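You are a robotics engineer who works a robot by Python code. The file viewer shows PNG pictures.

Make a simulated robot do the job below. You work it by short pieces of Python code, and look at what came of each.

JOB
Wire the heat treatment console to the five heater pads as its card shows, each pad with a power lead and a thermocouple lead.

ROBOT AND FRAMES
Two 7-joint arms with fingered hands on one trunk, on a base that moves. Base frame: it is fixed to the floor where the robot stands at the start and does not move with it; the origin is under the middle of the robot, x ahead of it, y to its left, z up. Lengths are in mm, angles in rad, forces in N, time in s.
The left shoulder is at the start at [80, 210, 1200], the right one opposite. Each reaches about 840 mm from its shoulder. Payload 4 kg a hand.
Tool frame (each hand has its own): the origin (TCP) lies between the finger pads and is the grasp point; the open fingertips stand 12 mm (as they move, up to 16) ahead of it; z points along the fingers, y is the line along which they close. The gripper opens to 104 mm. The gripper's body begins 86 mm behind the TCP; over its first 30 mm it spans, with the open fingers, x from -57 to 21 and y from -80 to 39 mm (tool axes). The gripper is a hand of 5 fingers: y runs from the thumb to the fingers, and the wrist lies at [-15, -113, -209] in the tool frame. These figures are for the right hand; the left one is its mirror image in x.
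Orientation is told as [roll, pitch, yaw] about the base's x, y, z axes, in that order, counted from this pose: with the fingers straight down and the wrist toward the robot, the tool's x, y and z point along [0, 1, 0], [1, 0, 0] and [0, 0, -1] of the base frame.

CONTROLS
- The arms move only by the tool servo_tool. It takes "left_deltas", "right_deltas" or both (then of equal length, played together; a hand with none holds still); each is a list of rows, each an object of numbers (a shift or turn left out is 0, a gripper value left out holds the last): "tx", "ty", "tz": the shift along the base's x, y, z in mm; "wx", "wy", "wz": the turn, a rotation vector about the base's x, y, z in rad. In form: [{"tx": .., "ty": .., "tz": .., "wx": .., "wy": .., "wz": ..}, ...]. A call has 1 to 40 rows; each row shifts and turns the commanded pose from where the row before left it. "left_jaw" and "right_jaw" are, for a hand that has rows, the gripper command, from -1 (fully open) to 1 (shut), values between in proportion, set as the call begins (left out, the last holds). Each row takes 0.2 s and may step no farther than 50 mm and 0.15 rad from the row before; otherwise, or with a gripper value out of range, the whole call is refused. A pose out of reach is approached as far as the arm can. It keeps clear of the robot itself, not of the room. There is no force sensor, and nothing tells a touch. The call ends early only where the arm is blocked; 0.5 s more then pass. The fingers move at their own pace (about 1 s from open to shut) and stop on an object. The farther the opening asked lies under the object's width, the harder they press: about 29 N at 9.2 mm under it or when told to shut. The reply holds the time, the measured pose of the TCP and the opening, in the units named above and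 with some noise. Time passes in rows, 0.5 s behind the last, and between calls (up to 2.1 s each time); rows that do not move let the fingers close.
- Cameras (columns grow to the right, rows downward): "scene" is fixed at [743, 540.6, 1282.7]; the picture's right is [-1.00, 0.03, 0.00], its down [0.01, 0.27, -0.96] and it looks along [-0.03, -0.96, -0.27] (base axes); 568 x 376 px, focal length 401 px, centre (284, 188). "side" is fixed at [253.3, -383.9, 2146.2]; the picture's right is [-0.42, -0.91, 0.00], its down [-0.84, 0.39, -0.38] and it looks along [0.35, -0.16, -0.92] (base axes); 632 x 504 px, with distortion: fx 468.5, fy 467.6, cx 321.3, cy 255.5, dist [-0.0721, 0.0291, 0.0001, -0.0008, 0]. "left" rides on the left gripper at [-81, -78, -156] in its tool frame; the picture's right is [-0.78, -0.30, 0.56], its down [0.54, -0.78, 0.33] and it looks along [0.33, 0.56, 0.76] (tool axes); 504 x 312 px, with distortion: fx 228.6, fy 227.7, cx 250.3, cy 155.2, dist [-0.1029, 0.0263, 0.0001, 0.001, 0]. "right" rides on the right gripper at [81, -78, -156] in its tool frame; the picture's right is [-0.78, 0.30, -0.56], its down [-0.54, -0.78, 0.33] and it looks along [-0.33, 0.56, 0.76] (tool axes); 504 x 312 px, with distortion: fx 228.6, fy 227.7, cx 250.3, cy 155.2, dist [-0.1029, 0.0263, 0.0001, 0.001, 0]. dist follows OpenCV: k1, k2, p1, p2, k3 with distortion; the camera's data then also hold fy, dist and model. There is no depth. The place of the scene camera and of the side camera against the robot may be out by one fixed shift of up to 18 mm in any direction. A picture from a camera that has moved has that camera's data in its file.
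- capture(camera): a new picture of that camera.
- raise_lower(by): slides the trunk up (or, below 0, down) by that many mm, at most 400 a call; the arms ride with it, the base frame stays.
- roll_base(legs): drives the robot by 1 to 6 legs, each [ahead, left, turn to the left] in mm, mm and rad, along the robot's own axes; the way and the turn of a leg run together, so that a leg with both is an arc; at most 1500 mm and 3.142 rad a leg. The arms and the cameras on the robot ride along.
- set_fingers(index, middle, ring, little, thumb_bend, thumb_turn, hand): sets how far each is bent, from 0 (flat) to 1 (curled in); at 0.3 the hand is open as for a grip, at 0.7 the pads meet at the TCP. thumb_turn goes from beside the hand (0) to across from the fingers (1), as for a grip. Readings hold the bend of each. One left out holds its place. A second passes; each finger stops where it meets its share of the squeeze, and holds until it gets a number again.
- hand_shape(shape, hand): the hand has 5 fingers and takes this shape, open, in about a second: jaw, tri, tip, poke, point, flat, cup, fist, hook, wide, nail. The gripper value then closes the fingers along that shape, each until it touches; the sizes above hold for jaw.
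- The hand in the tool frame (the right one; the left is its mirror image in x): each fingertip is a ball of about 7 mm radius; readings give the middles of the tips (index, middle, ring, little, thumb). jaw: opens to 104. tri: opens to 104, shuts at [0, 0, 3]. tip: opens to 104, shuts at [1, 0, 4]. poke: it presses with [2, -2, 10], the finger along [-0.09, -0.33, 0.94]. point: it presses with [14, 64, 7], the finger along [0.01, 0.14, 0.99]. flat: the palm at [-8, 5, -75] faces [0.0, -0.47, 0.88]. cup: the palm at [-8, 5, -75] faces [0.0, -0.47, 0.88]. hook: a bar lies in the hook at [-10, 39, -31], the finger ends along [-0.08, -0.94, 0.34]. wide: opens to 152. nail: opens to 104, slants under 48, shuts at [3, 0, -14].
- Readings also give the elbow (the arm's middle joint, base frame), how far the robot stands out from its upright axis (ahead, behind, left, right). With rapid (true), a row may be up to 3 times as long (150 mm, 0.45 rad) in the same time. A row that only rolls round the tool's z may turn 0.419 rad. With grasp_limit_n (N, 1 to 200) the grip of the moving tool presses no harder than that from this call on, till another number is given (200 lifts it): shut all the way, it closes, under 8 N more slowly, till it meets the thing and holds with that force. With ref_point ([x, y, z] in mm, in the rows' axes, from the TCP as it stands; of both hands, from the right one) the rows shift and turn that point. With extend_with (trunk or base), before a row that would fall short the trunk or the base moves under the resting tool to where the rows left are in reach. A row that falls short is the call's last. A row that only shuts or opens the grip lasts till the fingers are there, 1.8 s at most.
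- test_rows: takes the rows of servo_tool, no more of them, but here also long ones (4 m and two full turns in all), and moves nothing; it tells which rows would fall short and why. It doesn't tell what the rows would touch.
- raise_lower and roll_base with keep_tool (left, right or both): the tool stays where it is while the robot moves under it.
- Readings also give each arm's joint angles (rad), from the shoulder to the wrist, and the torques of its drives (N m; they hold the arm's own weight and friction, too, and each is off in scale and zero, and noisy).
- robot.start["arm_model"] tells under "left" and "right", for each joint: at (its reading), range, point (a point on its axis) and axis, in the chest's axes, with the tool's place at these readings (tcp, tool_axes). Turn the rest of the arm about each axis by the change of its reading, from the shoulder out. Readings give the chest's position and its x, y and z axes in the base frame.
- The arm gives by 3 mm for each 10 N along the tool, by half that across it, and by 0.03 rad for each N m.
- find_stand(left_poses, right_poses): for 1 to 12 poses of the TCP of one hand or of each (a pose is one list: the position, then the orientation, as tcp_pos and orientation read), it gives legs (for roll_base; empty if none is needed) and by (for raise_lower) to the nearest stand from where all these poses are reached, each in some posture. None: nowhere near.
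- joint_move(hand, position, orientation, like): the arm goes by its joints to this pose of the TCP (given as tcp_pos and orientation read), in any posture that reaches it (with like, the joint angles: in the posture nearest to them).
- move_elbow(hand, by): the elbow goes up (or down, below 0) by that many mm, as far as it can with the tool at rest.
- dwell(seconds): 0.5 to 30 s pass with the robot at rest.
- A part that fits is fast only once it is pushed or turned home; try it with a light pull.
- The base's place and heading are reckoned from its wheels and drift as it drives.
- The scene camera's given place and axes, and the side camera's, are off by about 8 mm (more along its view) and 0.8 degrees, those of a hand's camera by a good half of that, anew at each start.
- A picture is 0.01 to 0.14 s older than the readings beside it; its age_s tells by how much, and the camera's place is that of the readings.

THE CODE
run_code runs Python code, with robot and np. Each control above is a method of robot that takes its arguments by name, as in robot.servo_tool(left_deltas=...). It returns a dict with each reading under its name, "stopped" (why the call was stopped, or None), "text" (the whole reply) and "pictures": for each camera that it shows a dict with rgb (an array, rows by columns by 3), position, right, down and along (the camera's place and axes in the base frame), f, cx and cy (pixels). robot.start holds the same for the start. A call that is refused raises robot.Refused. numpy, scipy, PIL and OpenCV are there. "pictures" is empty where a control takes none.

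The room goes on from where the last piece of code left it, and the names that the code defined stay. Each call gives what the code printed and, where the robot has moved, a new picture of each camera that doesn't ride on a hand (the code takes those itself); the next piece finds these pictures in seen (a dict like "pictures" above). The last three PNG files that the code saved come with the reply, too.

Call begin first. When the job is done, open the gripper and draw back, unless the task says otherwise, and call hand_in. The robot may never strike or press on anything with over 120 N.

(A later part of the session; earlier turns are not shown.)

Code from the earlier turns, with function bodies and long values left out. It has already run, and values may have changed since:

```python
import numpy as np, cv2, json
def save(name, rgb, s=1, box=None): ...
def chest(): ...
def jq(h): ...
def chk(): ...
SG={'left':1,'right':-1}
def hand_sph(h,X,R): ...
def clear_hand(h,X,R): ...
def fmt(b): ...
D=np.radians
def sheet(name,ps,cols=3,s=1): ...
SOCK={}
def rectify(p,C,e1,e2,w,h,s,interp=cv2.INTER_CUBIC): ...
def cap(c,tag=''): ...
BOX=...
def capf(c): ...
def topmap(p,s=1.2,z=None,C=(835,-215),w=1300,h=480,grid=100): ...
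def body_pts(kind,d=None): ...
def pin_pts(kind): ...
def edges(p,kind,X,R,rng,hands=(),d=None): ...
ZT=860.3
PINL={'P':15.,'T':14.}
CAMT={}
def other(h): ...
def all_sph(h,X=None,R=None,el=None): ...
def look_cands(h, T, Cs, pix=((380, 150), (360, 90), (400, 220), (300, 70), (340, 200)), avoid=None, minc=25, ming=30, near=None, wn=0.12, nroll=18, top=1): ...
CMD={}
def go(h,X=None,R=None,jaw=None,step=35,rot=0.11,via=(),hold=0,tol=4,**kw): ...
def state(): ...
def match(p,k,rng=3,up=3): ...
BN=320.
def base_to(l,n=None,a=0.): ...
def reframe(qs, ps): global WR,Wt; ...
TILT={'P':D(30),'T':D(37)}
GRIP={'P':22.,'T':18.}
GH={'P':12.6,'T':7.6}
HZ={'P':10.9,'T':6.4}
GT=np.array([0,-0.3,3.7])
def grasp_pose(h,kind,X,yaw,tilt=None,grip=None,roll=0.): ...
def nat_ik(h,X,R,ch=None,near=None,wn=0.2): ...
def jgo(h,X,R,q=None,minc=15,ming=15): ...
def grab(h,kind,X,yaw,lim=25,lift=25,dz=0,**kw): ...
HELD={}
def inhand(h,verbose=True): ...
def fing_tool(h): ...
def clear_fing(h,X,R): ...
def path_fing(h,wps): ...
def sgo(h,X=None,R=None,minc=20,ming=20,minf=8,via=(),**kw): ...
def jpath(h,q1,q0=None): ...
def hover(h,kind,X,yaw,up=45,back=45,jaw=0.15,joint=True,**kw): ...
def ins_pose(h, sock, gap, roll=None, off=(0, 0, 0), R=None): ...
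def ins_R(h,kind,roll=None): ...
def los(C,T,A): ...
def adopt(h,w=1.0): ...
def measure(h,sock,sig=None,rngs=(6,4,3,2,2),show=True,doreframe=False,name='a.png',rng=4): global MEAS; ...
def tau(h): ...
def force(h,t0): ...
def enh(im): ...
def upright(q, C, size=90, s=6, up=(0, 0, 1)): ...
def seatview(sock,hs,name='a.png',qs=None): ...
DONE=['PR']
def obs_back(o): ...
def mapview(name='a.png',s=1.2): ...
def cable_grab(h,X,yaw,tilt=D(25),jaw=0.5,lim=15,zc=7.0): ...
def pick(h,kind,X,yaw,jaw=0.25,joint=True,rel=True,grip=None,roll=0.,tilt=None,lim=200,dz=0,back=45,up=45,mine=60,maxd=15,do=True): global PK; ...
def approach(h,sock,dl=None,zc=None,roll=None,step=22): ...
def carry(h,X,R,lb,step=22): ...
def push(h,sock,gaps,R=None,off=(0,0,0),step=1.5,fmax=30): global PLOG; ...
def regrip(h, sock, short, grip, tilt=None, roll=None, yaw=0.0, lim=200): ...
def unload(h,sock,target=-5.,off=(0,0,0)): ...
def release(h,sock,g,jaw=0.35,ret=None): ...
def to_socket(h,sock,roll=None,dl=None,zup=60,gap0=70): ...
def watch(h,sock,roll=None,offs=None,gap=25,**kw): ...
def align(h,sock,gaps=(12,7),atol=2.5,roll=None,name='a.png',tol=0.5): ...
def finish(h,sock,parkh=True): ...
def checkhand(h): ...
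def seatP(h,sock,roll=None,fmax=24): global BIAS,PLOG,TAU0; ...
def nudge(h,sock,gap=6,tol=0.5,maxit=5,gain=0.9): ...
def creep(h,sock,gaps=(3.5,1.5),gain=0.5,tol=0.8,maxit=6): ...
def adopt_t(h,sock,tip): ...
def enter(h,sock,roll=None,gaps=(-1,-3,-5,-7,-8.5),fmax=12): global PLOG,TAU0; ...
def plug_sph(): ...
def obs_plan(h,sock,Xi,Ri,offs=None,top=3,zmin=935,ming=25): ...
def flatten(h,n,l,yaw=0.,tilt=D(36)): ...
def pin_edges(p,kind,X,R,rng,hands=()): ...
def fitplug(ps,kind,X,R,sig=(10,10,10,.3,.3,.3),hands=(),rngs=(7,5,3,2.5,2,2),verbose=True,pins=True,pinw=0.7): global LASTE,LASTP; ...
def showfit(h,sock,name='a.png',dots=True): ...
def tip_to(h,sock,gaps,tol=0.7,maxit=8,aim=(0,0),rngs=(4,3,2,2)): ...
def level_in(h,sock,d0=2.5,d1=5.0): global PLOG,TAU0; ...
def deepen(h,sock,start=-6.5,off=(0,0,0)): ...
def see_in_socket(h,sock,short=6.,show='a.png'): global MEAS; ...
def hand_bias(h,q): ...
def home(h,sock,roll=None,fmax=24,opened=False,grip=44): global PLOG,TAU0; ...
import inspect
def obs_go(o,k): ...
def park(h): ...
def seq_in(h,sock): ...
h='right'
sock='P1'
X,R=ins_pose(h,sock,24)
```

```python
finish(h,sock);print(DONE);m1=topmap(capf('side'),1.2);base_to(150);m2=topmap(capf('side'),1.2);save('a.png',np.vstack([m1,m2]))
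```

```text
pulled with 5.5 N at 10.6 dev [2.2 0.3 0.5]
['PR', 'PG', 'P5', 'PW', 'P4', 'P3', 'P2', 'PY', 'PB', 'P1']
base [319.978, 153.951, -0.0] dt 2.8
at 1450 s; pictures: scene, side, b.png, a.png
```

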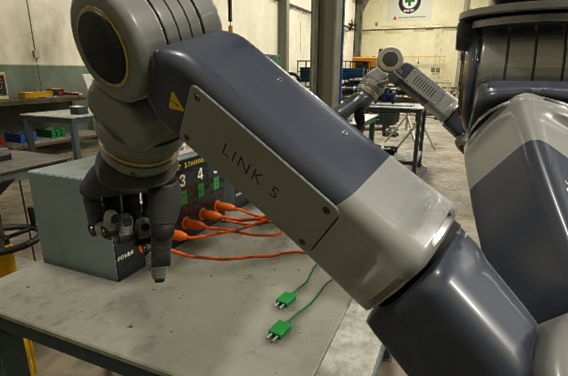

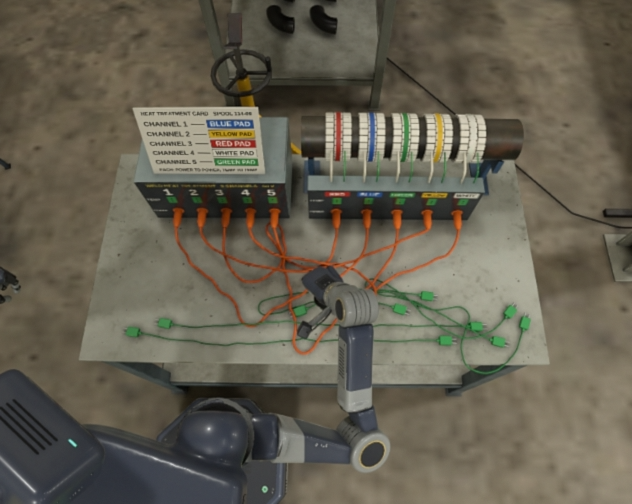

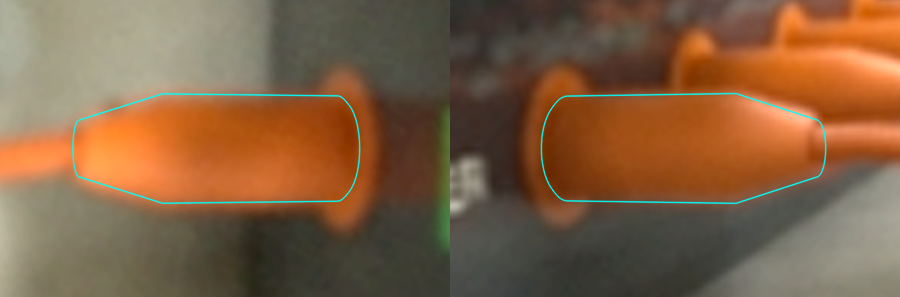

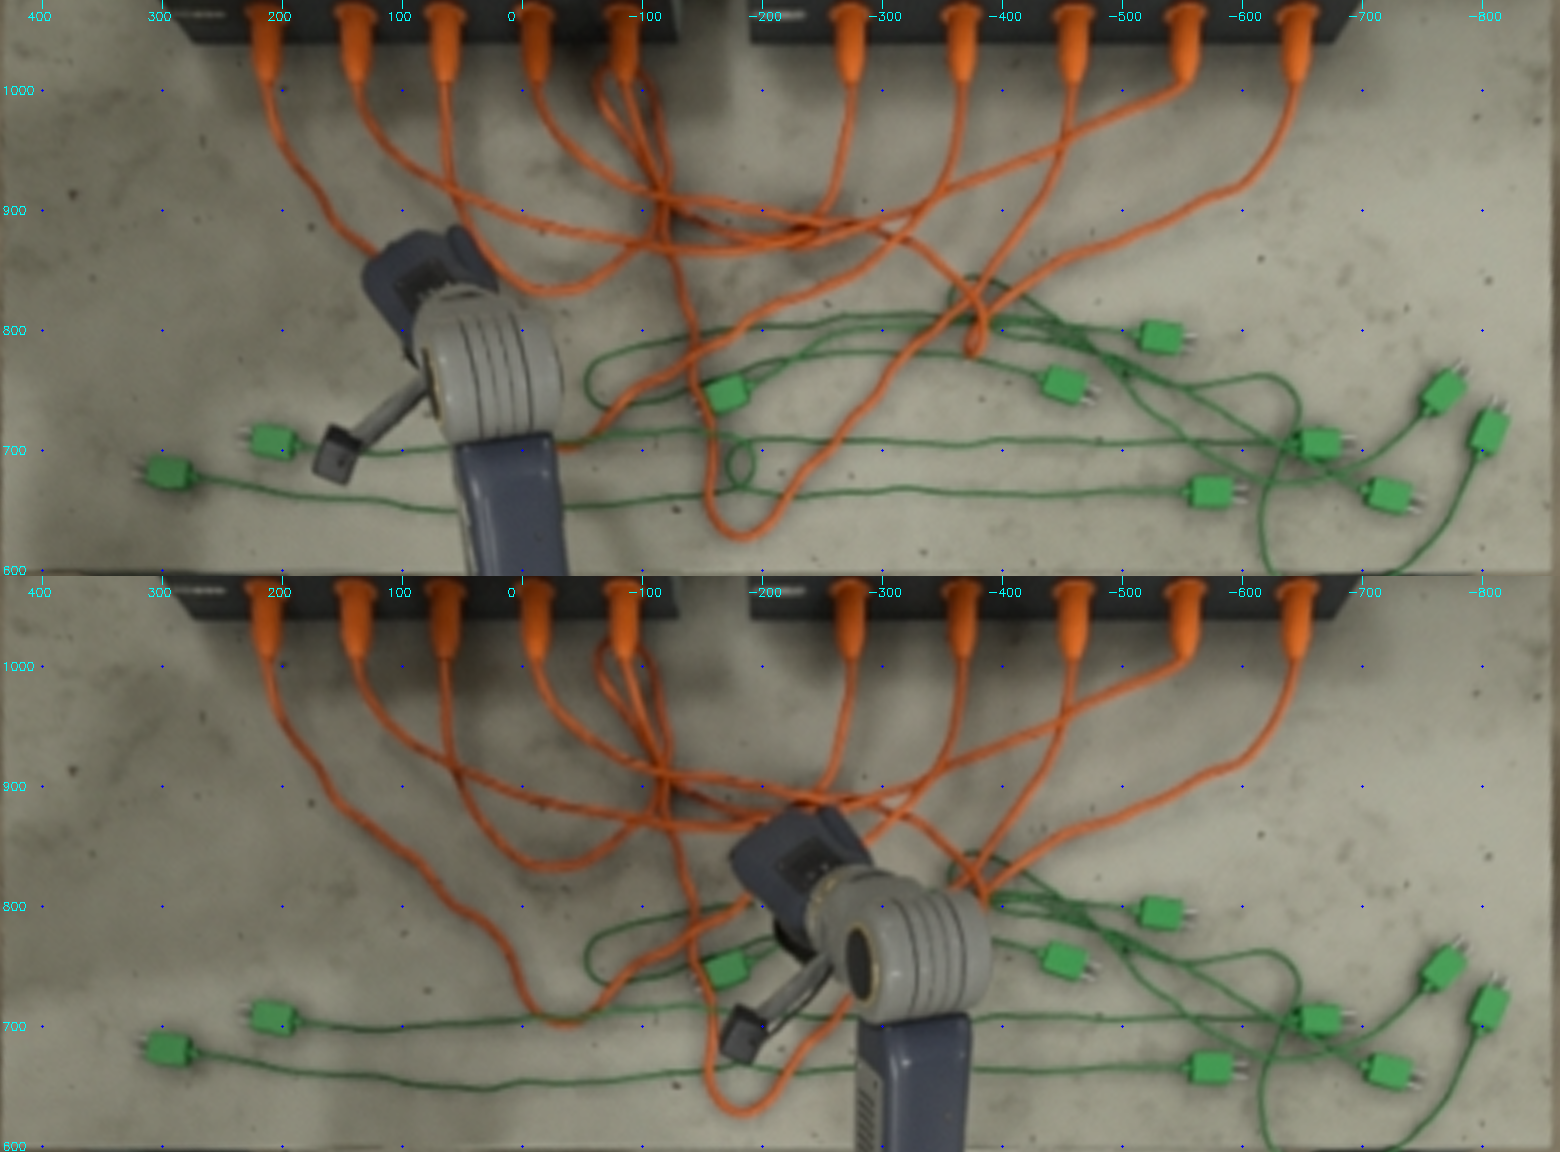

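```python
print(GT,GH,HZ,GRIP,TILT,PINL,BOX,BN)
def nomheld(h,kind,**kw):
    Xg,R=grasp_pose(h,kind,(0,0),0,**kw);return (kind,R.T@(np.array([0,0,ZT+HZ[kind]])-Xg),R.T)
c0,Rc=chest()
HELD['left']=nomheld('left','T')
X,R=ins_pose('left','TW',-14);print(X,R.round(2),clear_hand('left',X,R))
for dl in(-200,-150,-100,-50,0,50,100,150,200):
    for dz in(0,-60,60):
        ch=(np.array([c0[0],SOCK['TW'][1]-dl,c0[2]+dz]),Rc);b=nat_ik('left',X,R,ch=ch)
        print(dl,dz,fmt(b) if b else None)
HELD.pop('left')
```

```text
[ 0.  -0.3  3.7] {'P': 10.4, 'T': 7.6} {'P': 10.9, 'T': 6.4} {'P': 25.0, 'T': 18.0} {'P': np.float64(0.5759586531581288), 'T': np.float64(0.6457718232379019)} {'P': 15.0, 'T': 14.0} [((605, -860, 0), (1290, 430, 860.3)), ((1040, -132, 865.0), (1260, 275, 1068)), ((1060, -82, 1068), (1140, 225, 1170)), ((1092, -82, 1170), (1140, 225, 1270)), ((1040, -680, 865.0), (1110, -190, 1035)), ((1100, -770, 865.0), (1290, -150, 1130))] 320.0
[1019.8 -627.9  974.7] [[-0.8  0.   0.6]
 [-0.6  0.  -0.8]
 [-0.  -1.  -0. ]] 28.494421078404322
-200 0 q=[-0.4, 1.03, -0.29, 0.51, 0.73, -0.7, 2.52] m=0.48 cl=112 cb=73 el=[627.0, -311.0, 1085.0]
-200 -60 q=[-0.52, 1.05, 0.12, 0.65, 0.38, -0.9, 2.52] m=0.48 cl=112 cb=63 el=[615.0, -346.0, 1031.0]
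-200 60 q=[-0.4, 1.08, -0.64, 0.25, 1.25, -0.49, 2.3] m=0.21 cl=112 cb=83 el=[639.0, -308.0, 1160.0]
-150 0 q=[-0.3, 0.92, -0.26, 0.7, 0.72, -0.8, 2.48] m=0.52 cl=112 cb=65 el=[617.0, -332.0, 1060.0]
-150 -60 q=[-0.4, 0.96, 0.02, 0.82, 0.49, -0.99, 2.5] m=0.50 cl=90 cb=62 el=[613.0, -362.0, 1008.0]
-150 60 q=[-0.22, 0.96, -0.67, 0.5, 1.13, -0.57, 2.38] m=0.47 cl=112 cb=79 el=[631.0, -310.0, 1131.0]
-100 0 q=[-0.08, 0.89, -0.54, 0.83, 0.9, -0.82, 2.5] m=0.50 cl=112 cb=79 el=[620.0, -328.0, 1054.0]
-100 -60 q=[-0.27, 0.9, -0.07, 0.93, 0.59, -1.07, 2.47] m=0.53 cl=76 cb=62 el=[612.0, -377.0, 994.0]
-100 60 q=[-0.08, 0.88, -0.66, 0.65, 1.1, -0.66, 2.35] m=0.62 cl=112 cb=79 el=[619.0, -326.0, 1113.0]
-50 0 q=[0.08, 0.86, -0.65, 0.91, 1.01, -0.86, 2.46] m=0.55 cl=112 cb=90 el=[614.0, -340.0, 1049.0]
-50 -60 q=[-0.04, 0.87, -0.33, 1.01, 0.79, -1.08, 2.49] m=0.51 cl=71 cb=78 el=[616.0, -372.0, 989.0]
-50 60 q=[0.03, 0.82, -0.63, 0.75, 1.1, -0.74, 2.28] m=0.71 cl=112 cb=80 el=[606.0, -351.0, 1101.0]
0 0 q=[0.24, 0.86, -0.75, 0.96, 1.12, -0.89, 2.39] m=0.61 cl=112 cb=104 el=[607.0, -356.0, 1050.0]
0 -60 q=[0.19, 0.89, -0.59, 1.06, 0.99, -1.06, 2.48] m=0.52 cl=77 cb=102 el=[615.0, -368.0, 995.0]
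0 60 q=[0.19, 0.82, -0.74, 0.8, 1.21, -0.78, 2.21] m=0.77 cl=112 cb=93 el=[600.0, -367.0, 1100.0]
50 0 q=[0.32, 0.84, -0.69, 0.97, 1.15, -0.98, 2.28] m=0.72 cl=112 cb=106 el=[595.0, -391.0, 1044.0]
50 -60 q=[0.33, 0.91, -0.67, 1.07, 1.11, -1.09, 2.41] m=0.59 cl=81 cb=117 el=[608.0, -385.0, 999.0]
50 60 q=[0.28, 0.79, -0.69, 0.82, 1.23, -0.87, 2.11] m=0.78 cl=112 cb=97 el=[589.0, -401.0, 1095.0]
100 0 q=[0.45, 0.86, -0.77, 0.96, 1.27, -1.01, 2.19] m=0.81 cl=112 cb=122 el=[589.0, -412.0, 1051.0]
100 -60 q=[0.46, 0.93, -0.74, 1.06, 1.23, -1.11, 2.33] m=0.68 cl=88 cb=131 el=[600.0, -405.0, 1006.0]
100 60 q=[0.41, 0.82, -0.78, 0.8, 1.35, -0.91, 2.01] m=0.77 cl=112 cb=112 el=[585.0, -423.0, 1102.0]
150 0 q=[0.5, 0.87, -0.69, 0.91, 1.28, -1.1, 2.07] m=0.88 cl=112 cb=125 el=[584.0, -453.0, 1051.0]
150 -60 q=[0.51, 0.93, -0.66, 1.01, 1.24, -1.2, 2.21] m=0.79 cl=87 cb=135 el=[594.0, -446.0, 1005.0]
150 60 q=[0.47, 0.83, -0.7, 0.75, 1.36, -1.0, 1.9] m=0.72 cl=112 cb=118 el=[582.0, -463.0, 1104.0]
200 0 q=[0.59, 0.93, -0.75, 0.83, 1.4, -1.13, 1.97] m=0.79 cl=112 cb=141 el=[582.0, -479.0, 1065.0]
200 -60 q=[0.61, 0.99, -0.72, 0.94, 1.36, -1.23, 2.11] m=0.78 cl=102 cb=150 el=[589.0, -470.0, 1019.0]
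200 60 q=[0.55, 0.9, -0.77, 0.66, 1.48, -1.05, 1.79] m=0.62 cl=112 cb=134 el=[583.0, -491.0, 1118.0]
at 1450 s; pictures: none, as the robot has not moved
```

```python
base_to(-560)
h='left';T=np.array([790,-430,865.])
c=look_cands(h,T,[T+[-40,40,230],T+[-80,60,220],T+[0,0,250]],pix=((380,150),(360,110)),avoid=all_sph('right'),minc=40,top=50,wn=0.1)
c=[k for k in c if k[3][1][5]<0 and k[1][2]>960];k=c[0];print(k[1],fmt(k[3]))
jgo(h,k[1],k[2],k[3][1]);go(h,hold=2)
p=cap(h);save('p.png',p['rgb'],2)
im=rectify(p,(780,-480,ZT+3),(0,-1,0),(-1,0,0),480,240,3)[0];save('a.png',enh(im))
```

```text
base [316.3, -567.576, -0.007] dt 4.7
[ 868.7 -377.8  962.1] q=[0.9, 1.16, -1.48, 1.62, 1.12, -1.06, -0.73] m=0.95 cl=223 cb=197 el=[555.0, -125.0, 1137.0]
at 1457 s; pictures: scene, side, p.png, a.png
```

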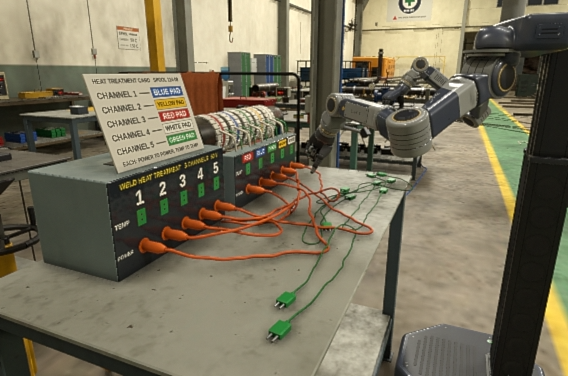

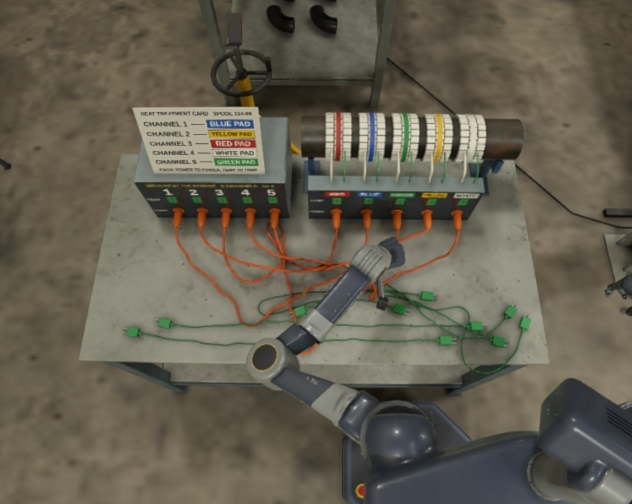

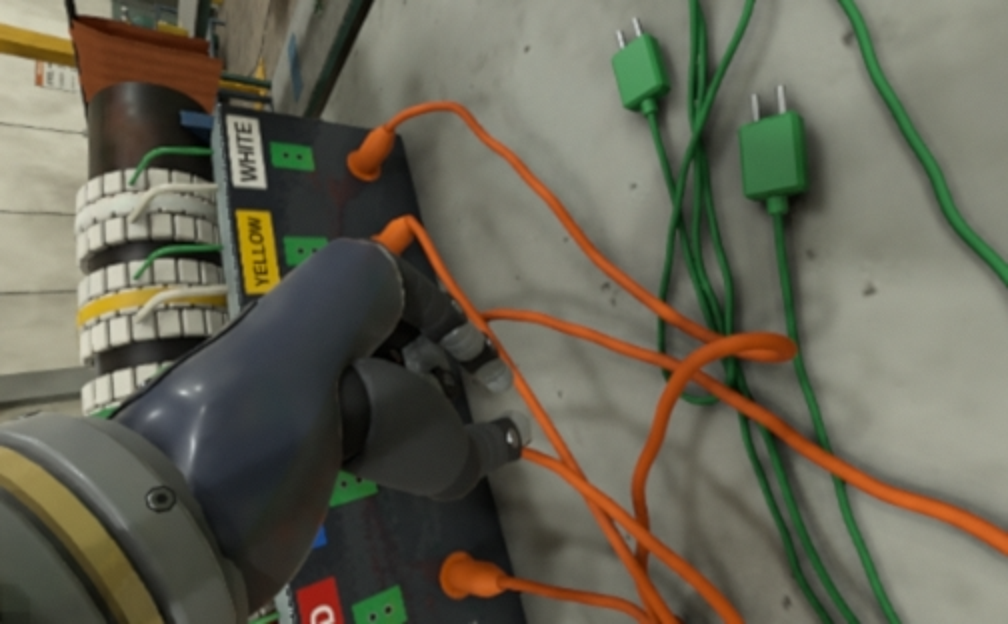

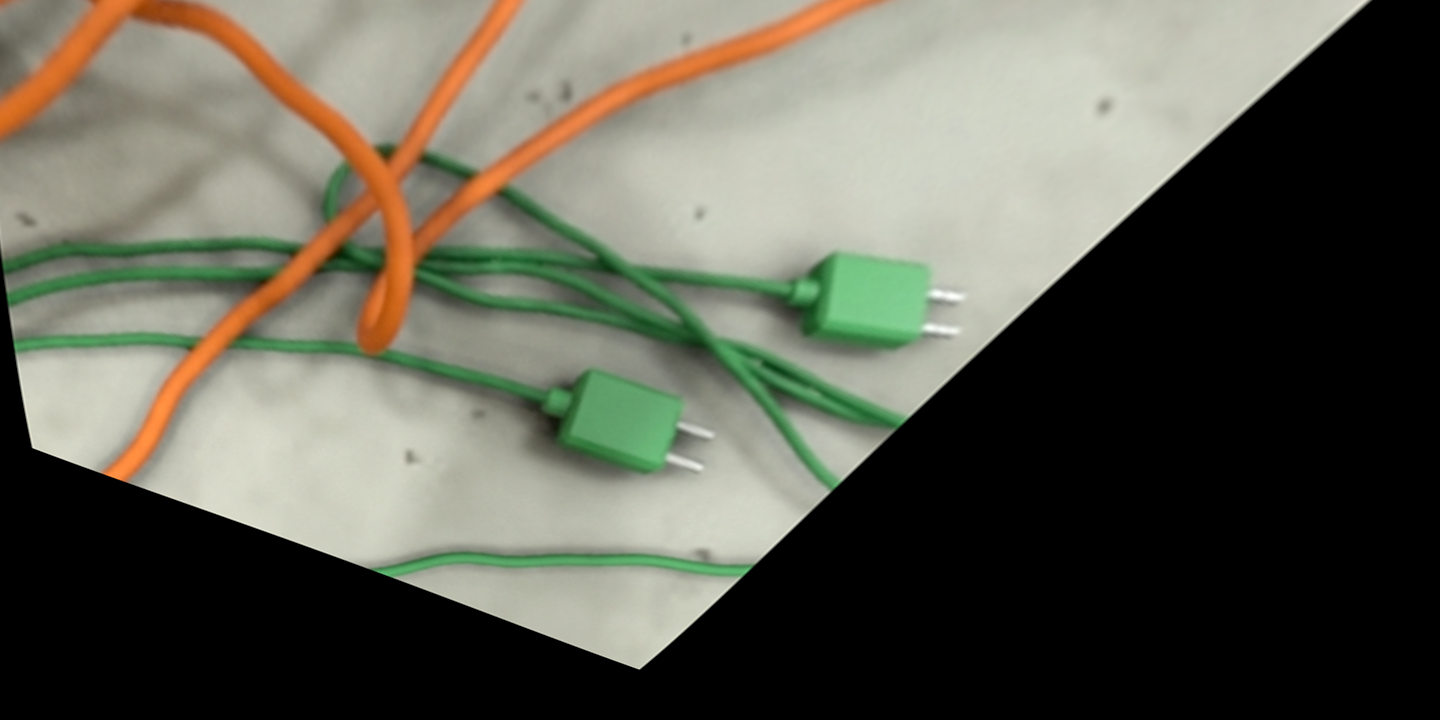

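```python
sgo(h,CMD[h][0]+[-60,0,80]);park(h)
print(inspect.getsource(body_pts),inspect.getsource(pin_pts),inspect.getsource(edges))
base_to(-800);mapview('p.png')
pick('left','T',(768,-778),D(-37),lim=25,do=False);print(PK)
```

```text
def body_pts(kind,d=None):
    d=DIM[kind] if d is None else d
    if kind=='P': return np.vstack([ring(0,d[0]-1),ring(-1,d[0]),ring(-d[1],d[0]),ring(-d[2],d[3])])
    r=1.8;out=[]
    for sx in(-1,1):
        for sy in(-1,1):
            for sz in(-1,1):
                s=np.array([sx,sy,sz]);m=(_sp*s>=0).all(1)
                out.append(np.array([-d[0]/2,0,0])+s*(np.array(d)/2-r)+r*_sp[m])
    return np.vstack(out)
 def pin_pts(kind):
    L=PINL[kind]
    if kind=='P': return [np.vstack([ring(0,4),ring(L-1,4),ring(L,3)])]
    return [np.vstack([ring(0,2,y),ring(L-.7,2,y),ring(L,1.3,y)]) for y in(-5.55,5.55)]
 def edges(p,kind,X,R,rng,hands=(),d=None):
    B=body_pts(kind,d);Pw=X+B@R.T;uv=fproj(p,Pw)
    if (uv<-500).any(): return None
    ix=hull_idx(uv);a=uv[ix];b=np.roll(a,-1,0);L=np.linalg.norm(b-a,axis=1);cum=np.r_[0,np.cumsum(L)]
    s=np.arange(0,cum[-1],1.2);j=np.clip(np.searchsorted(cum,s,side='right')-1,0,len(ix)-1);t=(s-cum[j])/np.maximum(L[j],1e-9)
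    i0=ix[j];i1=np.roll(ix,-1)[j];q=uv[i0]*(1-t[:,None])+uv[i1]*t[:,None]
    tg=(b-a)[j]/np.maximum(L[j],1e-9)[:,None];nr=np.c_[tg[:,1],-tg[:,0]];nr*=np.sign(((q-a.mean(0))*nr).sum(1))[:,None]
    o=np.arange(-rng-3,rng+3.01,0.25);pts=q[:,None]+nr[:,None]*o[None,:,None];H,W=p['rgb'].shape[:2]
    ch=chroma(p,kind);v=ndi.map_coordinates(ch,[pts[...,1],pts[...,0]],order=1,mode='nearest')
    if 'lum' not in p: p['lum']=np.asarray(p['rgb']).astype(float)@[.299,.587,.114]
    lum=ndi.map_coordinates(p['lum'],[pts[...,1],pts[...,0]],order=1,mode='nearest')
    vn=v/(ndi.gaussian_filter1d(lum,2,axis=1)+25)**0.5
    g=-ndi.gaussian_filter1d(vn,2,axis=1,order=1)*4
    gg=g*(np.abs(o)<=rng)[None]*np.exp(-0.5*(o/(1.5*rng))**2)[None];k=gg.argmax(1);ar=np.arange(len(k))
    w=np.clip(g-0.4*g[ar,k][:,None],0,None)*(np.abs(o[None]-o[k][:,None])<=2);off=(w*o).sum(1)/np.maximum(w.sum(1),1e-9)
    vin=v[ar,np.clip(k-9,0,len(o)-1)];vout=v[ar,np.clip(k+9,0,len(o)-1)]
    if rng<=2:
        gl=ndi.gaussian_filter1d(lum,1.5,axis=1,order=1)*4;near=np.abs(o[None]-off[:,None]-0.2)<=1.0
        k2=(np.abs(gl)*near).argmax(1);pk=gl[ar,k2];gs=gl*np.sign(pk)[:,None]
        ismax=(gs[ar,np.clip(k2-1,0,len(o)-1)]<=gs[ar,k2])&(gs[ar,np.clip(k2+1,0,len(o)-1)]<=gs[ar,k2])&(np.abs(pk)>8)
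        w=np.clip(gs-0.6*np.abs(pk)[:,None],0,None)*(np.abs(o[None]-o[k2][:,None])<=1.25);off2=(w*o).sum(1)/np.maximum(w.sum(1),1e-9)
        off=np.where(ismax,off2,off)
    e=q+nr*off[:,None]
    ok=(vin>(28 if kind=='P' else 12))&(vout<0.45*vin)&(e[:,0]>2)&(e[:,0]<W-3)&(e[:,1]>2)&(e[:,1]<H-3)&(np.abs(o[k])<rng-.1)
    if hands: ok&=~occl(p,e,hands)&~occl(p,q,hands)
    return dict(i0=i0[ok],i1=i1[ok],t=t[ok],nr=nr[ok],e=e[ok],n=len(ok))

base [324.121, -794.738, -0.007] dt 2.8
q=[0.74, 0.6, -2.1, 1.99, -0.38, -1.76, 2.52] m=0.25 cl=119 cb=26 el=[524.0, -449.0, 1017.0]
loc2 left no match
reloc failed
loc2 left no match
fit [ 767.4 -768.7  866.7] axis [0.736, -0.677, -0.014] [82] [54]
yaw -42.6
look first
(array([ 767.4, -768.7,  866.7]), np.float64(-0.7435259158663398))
at 1470 s; pictures: scene, side, p.png, a.png
```

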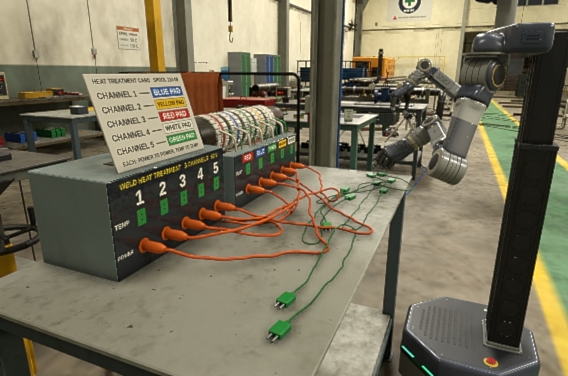

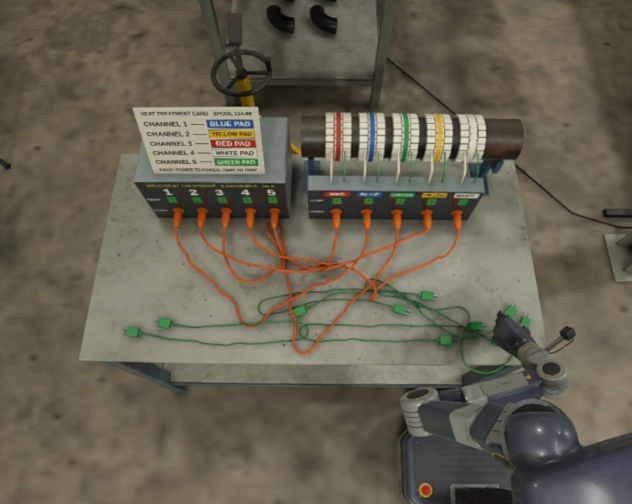

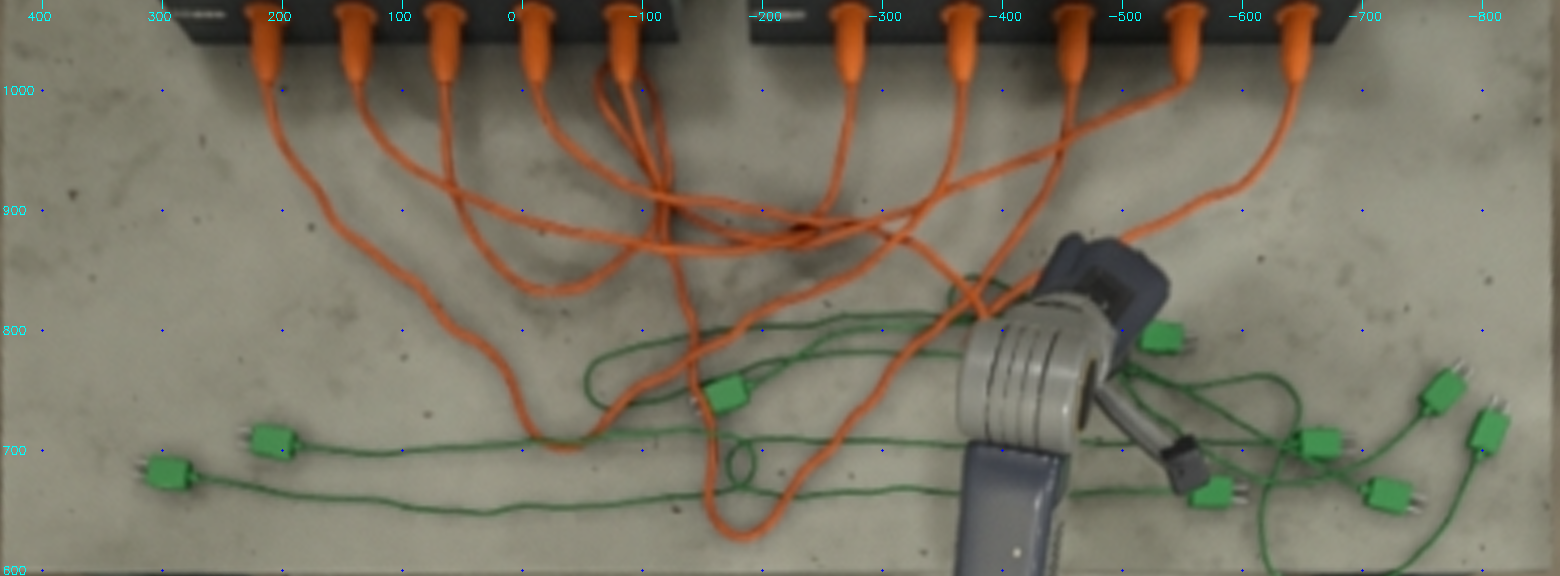

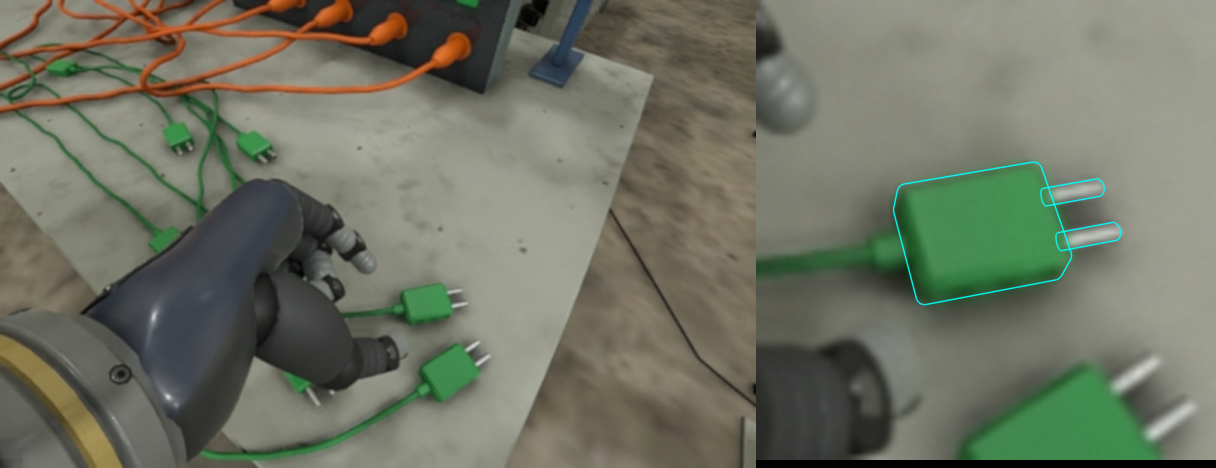

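```python
h='left';sock='TW'
go(h,jaw=0.3,hold=3)
grab(h,'T',*PK,lim=25); checkhand(h)
sgo(h,CMD[h][0]+[20,10,70],step=15,hold=1);im,_,_=inhand(h);sheet('p.png',[im],1);state()
```

```text
down err [ 0.3 -0.1  1.6]
width 19.0 [[-0.6, 17.1, 4.2], [7.5, -3.3, -58.6], [0.0, -17.9, 2.5]]
width 19.0 [[-0.6, 17.1, 4.2], [7.5, -3.3, -58.6], [0.0, -17.9, 2.5]]
in hand: shift [ 0.5 -0.6 -0.6] turn deg [ 0.3  2.2 -1.1] edges 60 w 19.0
in hand: shift [ 0.6  0.2 -0.1] turn deg [-0.4  0.8  1.1] edges 57 w 19.3
left [ 773.  -745.2  966. ] [0.7, 0.46, -1.64, 2.06, -0.35, -1.64, 2.0] el [ 495.2 -483.4  989.3] w 19.3
right [  722.5 -1167.8  1080.7] [1.51, 1.07, -0.98, 1.83, 1.48, -1.65, -0.48] el [  399.3 -1264.4  1107. ] w 30.9
chest [ 325.1 -796.  1258.4]
at 1479 s; pictures: scene, side, p.png
```

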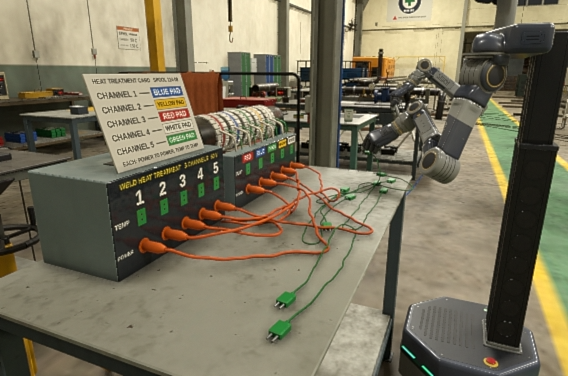

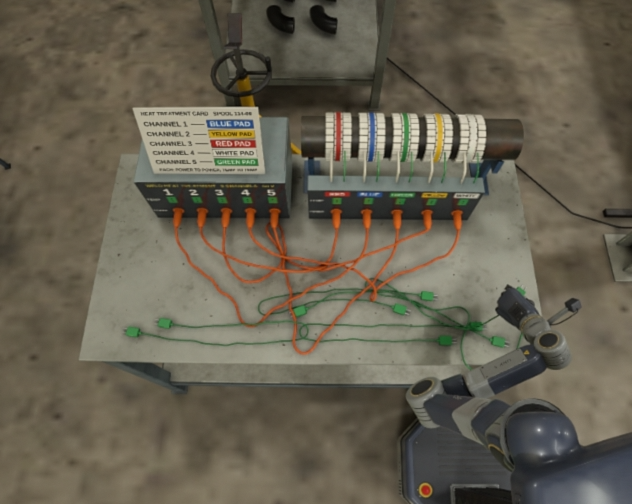

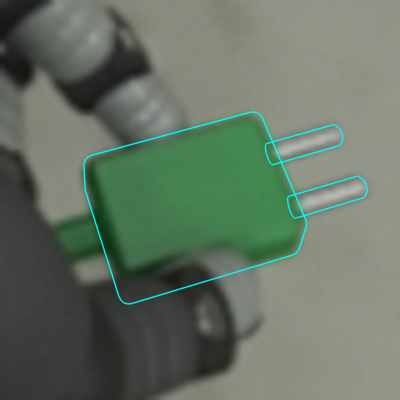

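```python
def obs_planT(h,sock,Xi,Ri,offs=None,top=3,zmin=985,ming=25):
    o=other(h);b=nat_ik(h,Xi,Ri,near=jq(h),wn=2);A=all_sph(h,Xi,Ri,b[5]);T=SOCK[sock]+[-8,0,0];s=SG[o]
    A2=all_sph(h);PS=plug_sph();AA=(np.vstack([A[0],A2[0],PS[0]]),np.r_[A[1],A2[1],PS[1]-8]);H=hand_sph(h,Xi,Ri)
    offs=offs or [(dn,s*dl,dz) for dn in(-50,-80,-120) for dl,dz in((60,170),(110,130),(110,180),(150,110),(150,160),(190,150),(190,210),(60,230))]
    Cs=[T+d for d in offs if los(T+d,T,H)>3 and min(los(T+d,T+[e,0,0],PS) for e in(6,0,-15))>9]
    c=look_cands(o,T,Cs,avoid=AA,ming=ming,minc=25,top=400,wn=0.03,pix=((380,150),(340,100),(400,220),(330,190),(300,70)))
    c=[k for k in c if k[1][2]>zmin and k[3][1][5]<0]
    def sc(k):
        d=Cs[k[6]]-T;return k[0]-np.linalg.norm(d)/300-0.15*abs(np.arctan2(d[2],abs(d[1]))-1.0)
    c.sort(key=lambda k:-sc(k))
    for k in c[:top]: print(round(sc(k),2),k[1],fmt(k[3]),'c %.0f g %.0f'%k[4:6],Cs[k[6]]-T,k[7])
    return c
to_socket(h,sock,dl=-50,zup=40);state()
im,_,_=inhand(h);sheet('p.png',[cv2.resize(cap(h)['rgb'],None,fx=1.5,fy=1.5),im],2)
Xi,Ri=ins_pose(h,sock,-14);c=obs_planT(h,sock,Xi,Ri,top=10)
```

```text
base [322.097, -685.912, -0.003] dt 2.9
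base [322.503, -580.907, -0.004] dt 2.9
left [ 949.5 -626.7  985.1] [0.17, 0.61, -0.62, 1.32, 0.8, -1.0, 2.6] el [ 556.9 -334.2 1003.9] w 19.6
right [ 715.7 -957.1 1080.9] [1.52, 1.07, -0.98, 1.83, 1.48, -1.65, -0.48] el [  394.1 -1048.1  1104.4] w 30.9
chest [ 321.3 -582.3 1258.7]
in hand: shift [ 0.4  0.2 -2.7] turn deg [1.8 2.2 0.5] edges 59 w 19.6
-0.22 [ 948.8 -717.6 1010.7] q=[0.36, 1.38, -1.21, 0.83, 1.24, -1.47, 0.89] m=0.54 cl=148 cb=166 el=[663.0, -914.0, 1193.0] c 64 g 34 [-50. -60. 230.] (340, 100)
-0.22 [1024.  -741.5  988.4] q=[0.48, 0.98, -0.97, 1.16, 0.54, -0.93, 0.6] m=1.08 cl=172 cb=138 el=[605.0, -918.0, 1083.0] c 29 g 55 [-120.  -60.  170.] (380, 150)
-0.22 [1017.7 -754.2  987.1] q=[0.59, 1.02, -1.04, 1.11, 0.92, -0.84, 0.44] m=1.07 cl=186 cb=151 el=[595.0, -945.0, 1094.0] c 42 g 67 [-120. -110.  180.] (380, 150)
-0.23 [ 935.2 -712.9 1012.9] q=[0.3, 1.53, -1.58, 0.6, 1.8, -1.43, 0.51] m=0.56 cl=123 cb=166 el=[677.0, -900.0, 1247.0] c 58 g 32 [-50. -60. 230.] (300, 70)
-0.24 [1033.6 -744.2  996.6] q=[0.51, 0.88, -1.03, 1.27, 0.14, -0.84, 1.22] m=1.17 cl=149 cb=126 el=[583.0, -915.0, 1058.0] c 30 g 59 [-120.  -60.  170.] (400, 220)
-0.24 [ 938.3 -724.9 1009.4] q=[0.37, 1.39, -1.22, 0.78, 1.35, -1.46, 0.45] m=0.55 cl=142 cb=167 el=[663.0, -916.0, 1197.0] c 63 g 42 [-80. -60. 230.] (300, 70)
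-0.24 [ 962.6 -728.1 1010.5] q=[0.4, 1.33, -1.2, 1.02, 0.97, -1.48, 1.33] m=0.53 cl=173 cb=166 el=[656.0, -921.0, 1179.0] c 56 g 45 [-50. -60. 230.] (380, 150)
-0.24 [ 950.  -726.  1009.1] q=[0.46, 1.34, -1.23, 1.01, 1.17, -1.37, 0.86] m=0.63 cl=169 cb=171 el=[649.0, -937.0, 1183.0] c 66 g 42 [-80. -60. 230.] (340, 100)
-0.25 [ 977.6 -737.9 1011.6] q=[0.28, 1.43, -1.2, 0.61, 1.26, -1.4, 0.42] m=0.57 cl=128 cb=161 el=[676.0, -891.0, 1209.0] c 50 g 58 [-50. -60. 230.] (340, 100)
-0.25 [ 960.1 -732.4 1010.5] q=[0.49, 1.28, -1.24, 1.2, 0.87, -1.4, 1.37] m=0.61 cl=197 cb=170 el=[639.0, -943.0, 1166.0] c 61 g 49 [-80. -60. 230.] (380, 150)
at 1492 s; pictures: scene, side, p.png
```

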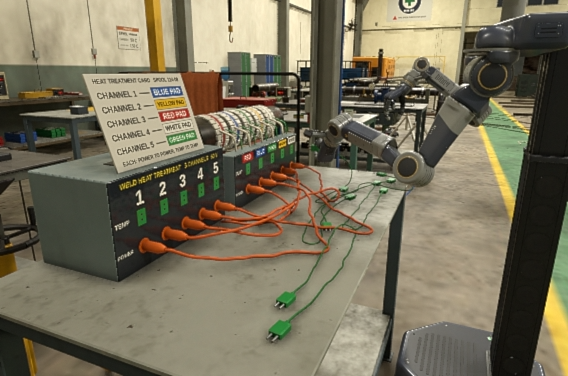

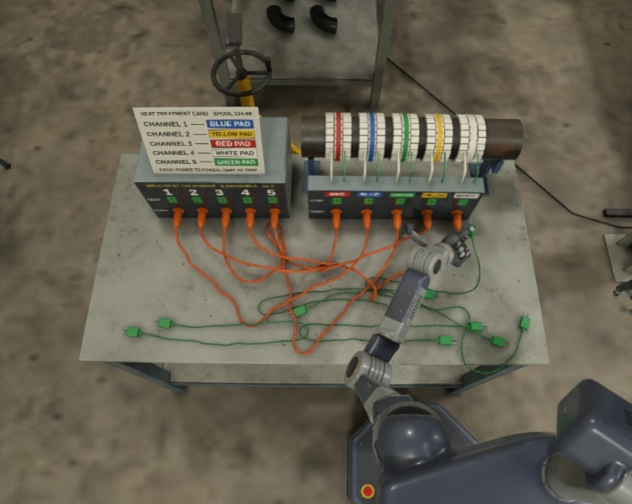

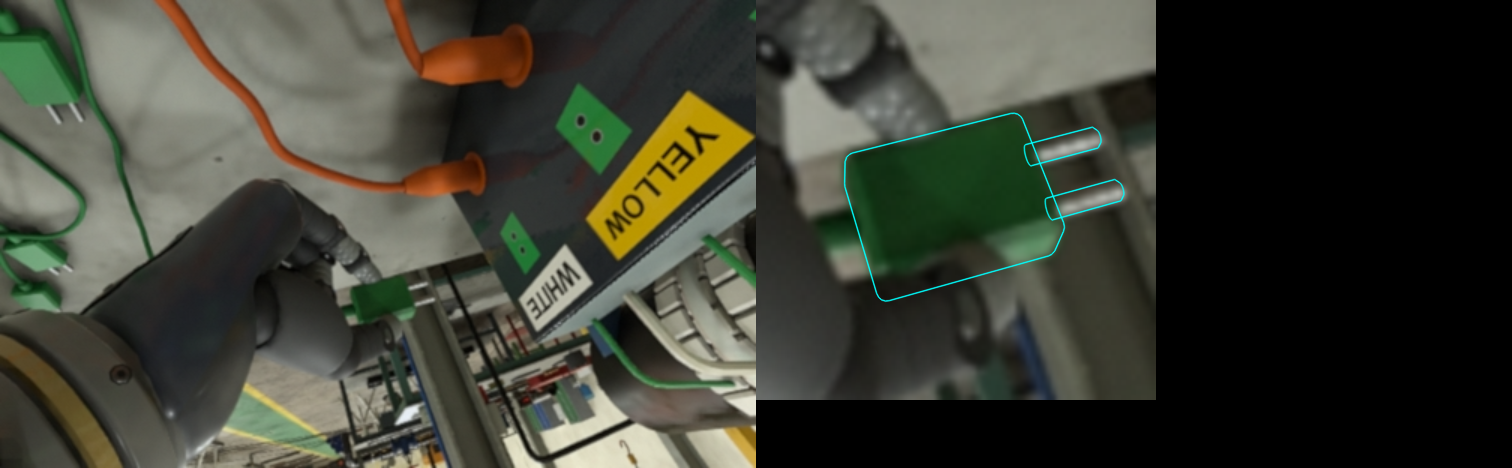

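```python
def watchT(h,sock,offs=None,gap=25,pickk=0,nmax=1000,**kw):
    Xi,Ri=ins_pose(h,sock,-14);c=obs_planT(h,sock,Xi,Ri,offs=offs,top=0,**kw)
    c=[k for k in c if k[1][0]<nmax];k=c[pickk];o=other(h);print(k[1],fmt(k[3]),'c %.0f g %.0f'%k[4:6],k[1]+k[2]@CAMT[o][0]-SOCK[sock],k[7])
    obs_go(o,k)
    X,R=ins_pose(h,sock,gap);sgo(h,X,R,step=10,hold=2,minc=10)
    measure(h,sock,doreframe=True,rng=8,sig=(4,3,5,.06,.2,.1),rngs=(8,6,4,3,2,2))
watchT(h,sock,offs=[(dn,-dl,dz) for dn in(-70,-110) for dl,dz in((80,170),(110,130),(110,180),(150,160))],zmin=965)
sheet('p.png',MEAS['qs'],2,1.5)
```

```text
[ 996.6 -747.5  970.8] q=[0.59, 0.99, -1.05, 1.16, 0.83, -0.95, 0.78] m=1.05 cl=182 cb=148 el=[589.0, -943.0, 1085.0] c 45 g 62 [-118. -110.  180.] (380, 150)
loc [(0, [0.0, 0.0, 0.0]), (3, [-7.5, -9.7, 0.4])] reframe [ 7.3 10.  -0.1] yaw 0.0000
TIP [-30.4  -7.5  -3.5] yaw -0.6 pitch 2.7 roll 1.2 hand-cmd [0. 0. 0.] edges [14, 59] w 19.6
at 1499 s; pictures: scene, side, a.png, p.png
```

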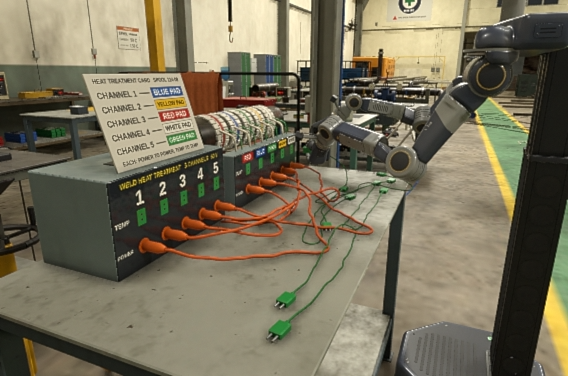

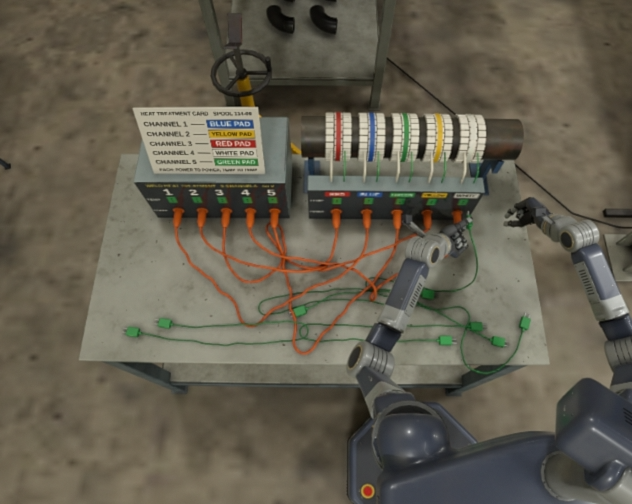

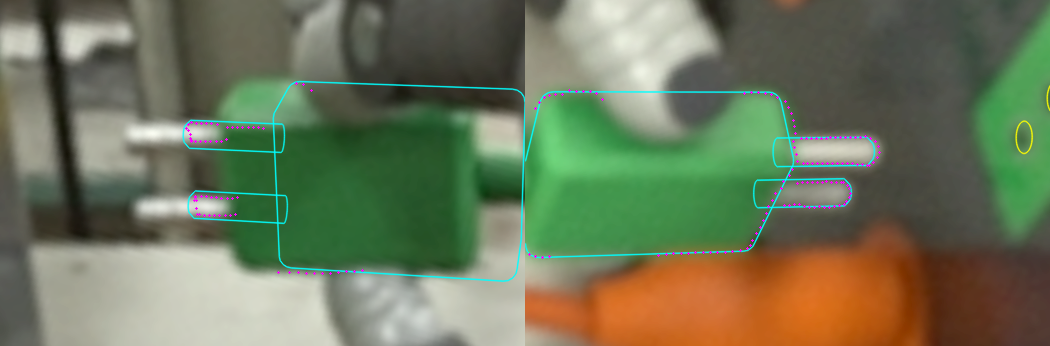

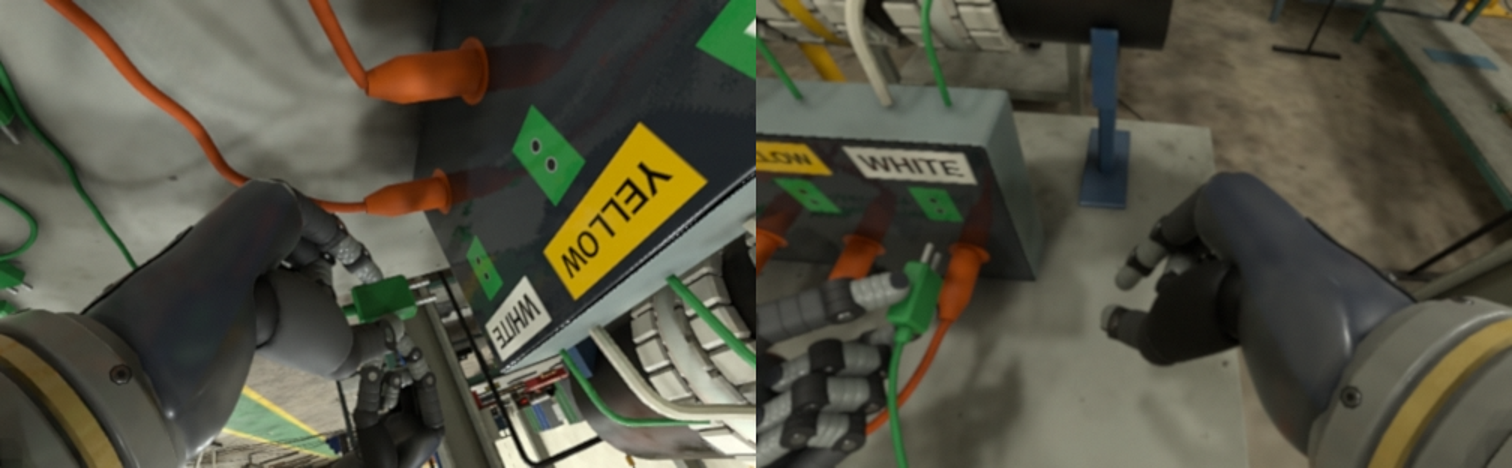

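```python
measure(h,sock,doreframe=True,rng=5,sig=(4,3,5,.06,.2,.1),rngs=(8,6,4,3,2,2));print([[m['name'] for m in q['M']] for q in MEAS['qs']]);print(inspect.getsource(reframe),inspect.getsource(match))
```

```text
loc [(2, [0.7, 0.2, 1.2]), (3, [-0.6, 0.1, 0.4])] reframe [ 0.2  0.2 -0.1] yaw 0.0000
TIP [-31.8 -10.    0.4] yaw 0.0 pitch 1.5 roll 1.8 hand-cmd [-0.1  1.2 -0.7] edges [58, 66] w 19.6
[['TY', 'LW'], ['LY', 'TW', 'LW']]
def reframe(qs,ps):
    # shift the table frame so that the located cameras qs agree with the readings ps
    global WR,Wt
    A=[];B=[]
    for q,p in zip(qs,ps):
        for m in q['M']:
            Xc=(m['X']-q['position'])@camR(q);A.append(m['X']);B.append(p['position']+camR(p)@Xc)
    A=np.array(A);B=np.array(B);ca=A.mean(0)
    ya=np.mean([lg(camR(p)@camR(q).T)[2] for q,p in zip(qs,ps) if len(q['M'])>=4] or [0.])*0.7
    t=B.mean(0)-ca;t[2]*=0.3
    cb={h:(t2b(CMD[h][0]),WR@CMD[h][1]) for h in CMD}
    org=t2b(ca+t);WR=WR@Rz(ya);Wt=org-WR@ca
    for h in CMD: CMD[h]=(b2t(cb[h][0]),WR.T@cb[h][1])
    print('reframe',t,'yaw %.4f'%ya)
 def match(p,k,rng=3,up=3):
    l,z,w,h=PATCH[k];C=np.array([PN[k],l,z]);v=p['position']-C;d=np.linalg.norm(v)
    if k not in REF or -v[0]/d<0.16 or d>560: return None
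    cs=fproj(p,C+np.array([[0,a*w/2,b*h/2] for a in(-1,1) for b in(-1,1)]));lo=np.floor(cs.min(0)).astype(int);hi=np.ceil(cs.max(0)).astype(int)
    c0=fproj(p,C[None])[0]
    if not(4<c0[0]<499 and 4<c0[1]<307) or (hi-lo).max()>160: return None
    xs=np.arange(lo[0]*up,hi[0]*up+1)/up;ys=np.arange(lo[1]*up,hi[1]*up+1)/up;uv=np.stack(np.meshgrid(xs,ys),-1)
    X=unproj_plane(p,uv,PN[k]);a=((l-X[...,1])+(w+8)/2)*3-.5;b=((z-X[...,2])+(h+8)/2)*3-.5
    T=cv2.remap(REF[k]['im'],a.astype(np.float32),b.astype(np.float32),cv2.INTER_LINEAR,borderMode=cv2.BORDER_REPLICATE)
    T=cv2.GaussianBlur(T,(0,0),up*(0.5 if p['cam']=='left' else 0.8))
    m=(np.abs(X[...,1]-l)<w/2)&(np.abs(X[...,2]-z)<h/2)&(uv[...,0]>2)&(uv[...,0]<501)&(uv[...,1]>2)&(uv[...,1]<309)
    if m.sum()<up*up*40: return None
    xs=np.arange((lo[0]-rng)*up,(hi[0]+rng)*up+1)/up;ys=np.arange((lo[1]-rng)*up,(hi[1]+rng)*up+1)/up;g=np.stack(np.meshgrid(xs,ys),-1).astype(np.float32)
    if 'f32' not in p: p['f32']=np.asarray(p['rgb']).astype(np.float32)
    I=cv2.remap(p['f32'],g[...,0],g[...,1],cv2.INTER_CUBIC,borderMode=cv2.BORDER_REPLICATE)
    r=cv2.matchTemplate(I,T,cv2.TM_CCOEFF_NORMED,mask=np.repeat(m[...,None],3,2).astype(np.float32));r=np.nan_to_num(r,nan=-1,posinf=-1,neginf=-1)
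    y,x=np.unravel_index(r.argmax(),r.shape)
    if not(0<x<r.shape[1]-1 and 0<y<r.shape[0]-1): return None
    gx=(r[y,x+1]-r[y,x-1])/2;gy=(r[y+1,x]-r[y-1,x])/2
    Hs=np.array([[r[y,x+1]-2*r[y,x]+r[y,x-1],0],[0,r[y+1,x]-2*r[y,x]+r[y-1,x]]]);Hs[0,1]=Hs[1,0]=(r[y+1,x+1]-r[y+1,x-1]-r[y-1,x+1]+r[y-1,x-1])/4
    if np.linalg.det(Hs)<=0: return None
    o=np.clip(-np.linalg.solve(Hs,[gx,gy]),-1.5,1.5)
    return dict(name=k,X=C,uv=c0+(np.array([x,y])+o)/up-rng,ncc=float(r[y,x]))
at 1499 s; pictures: a.png
```

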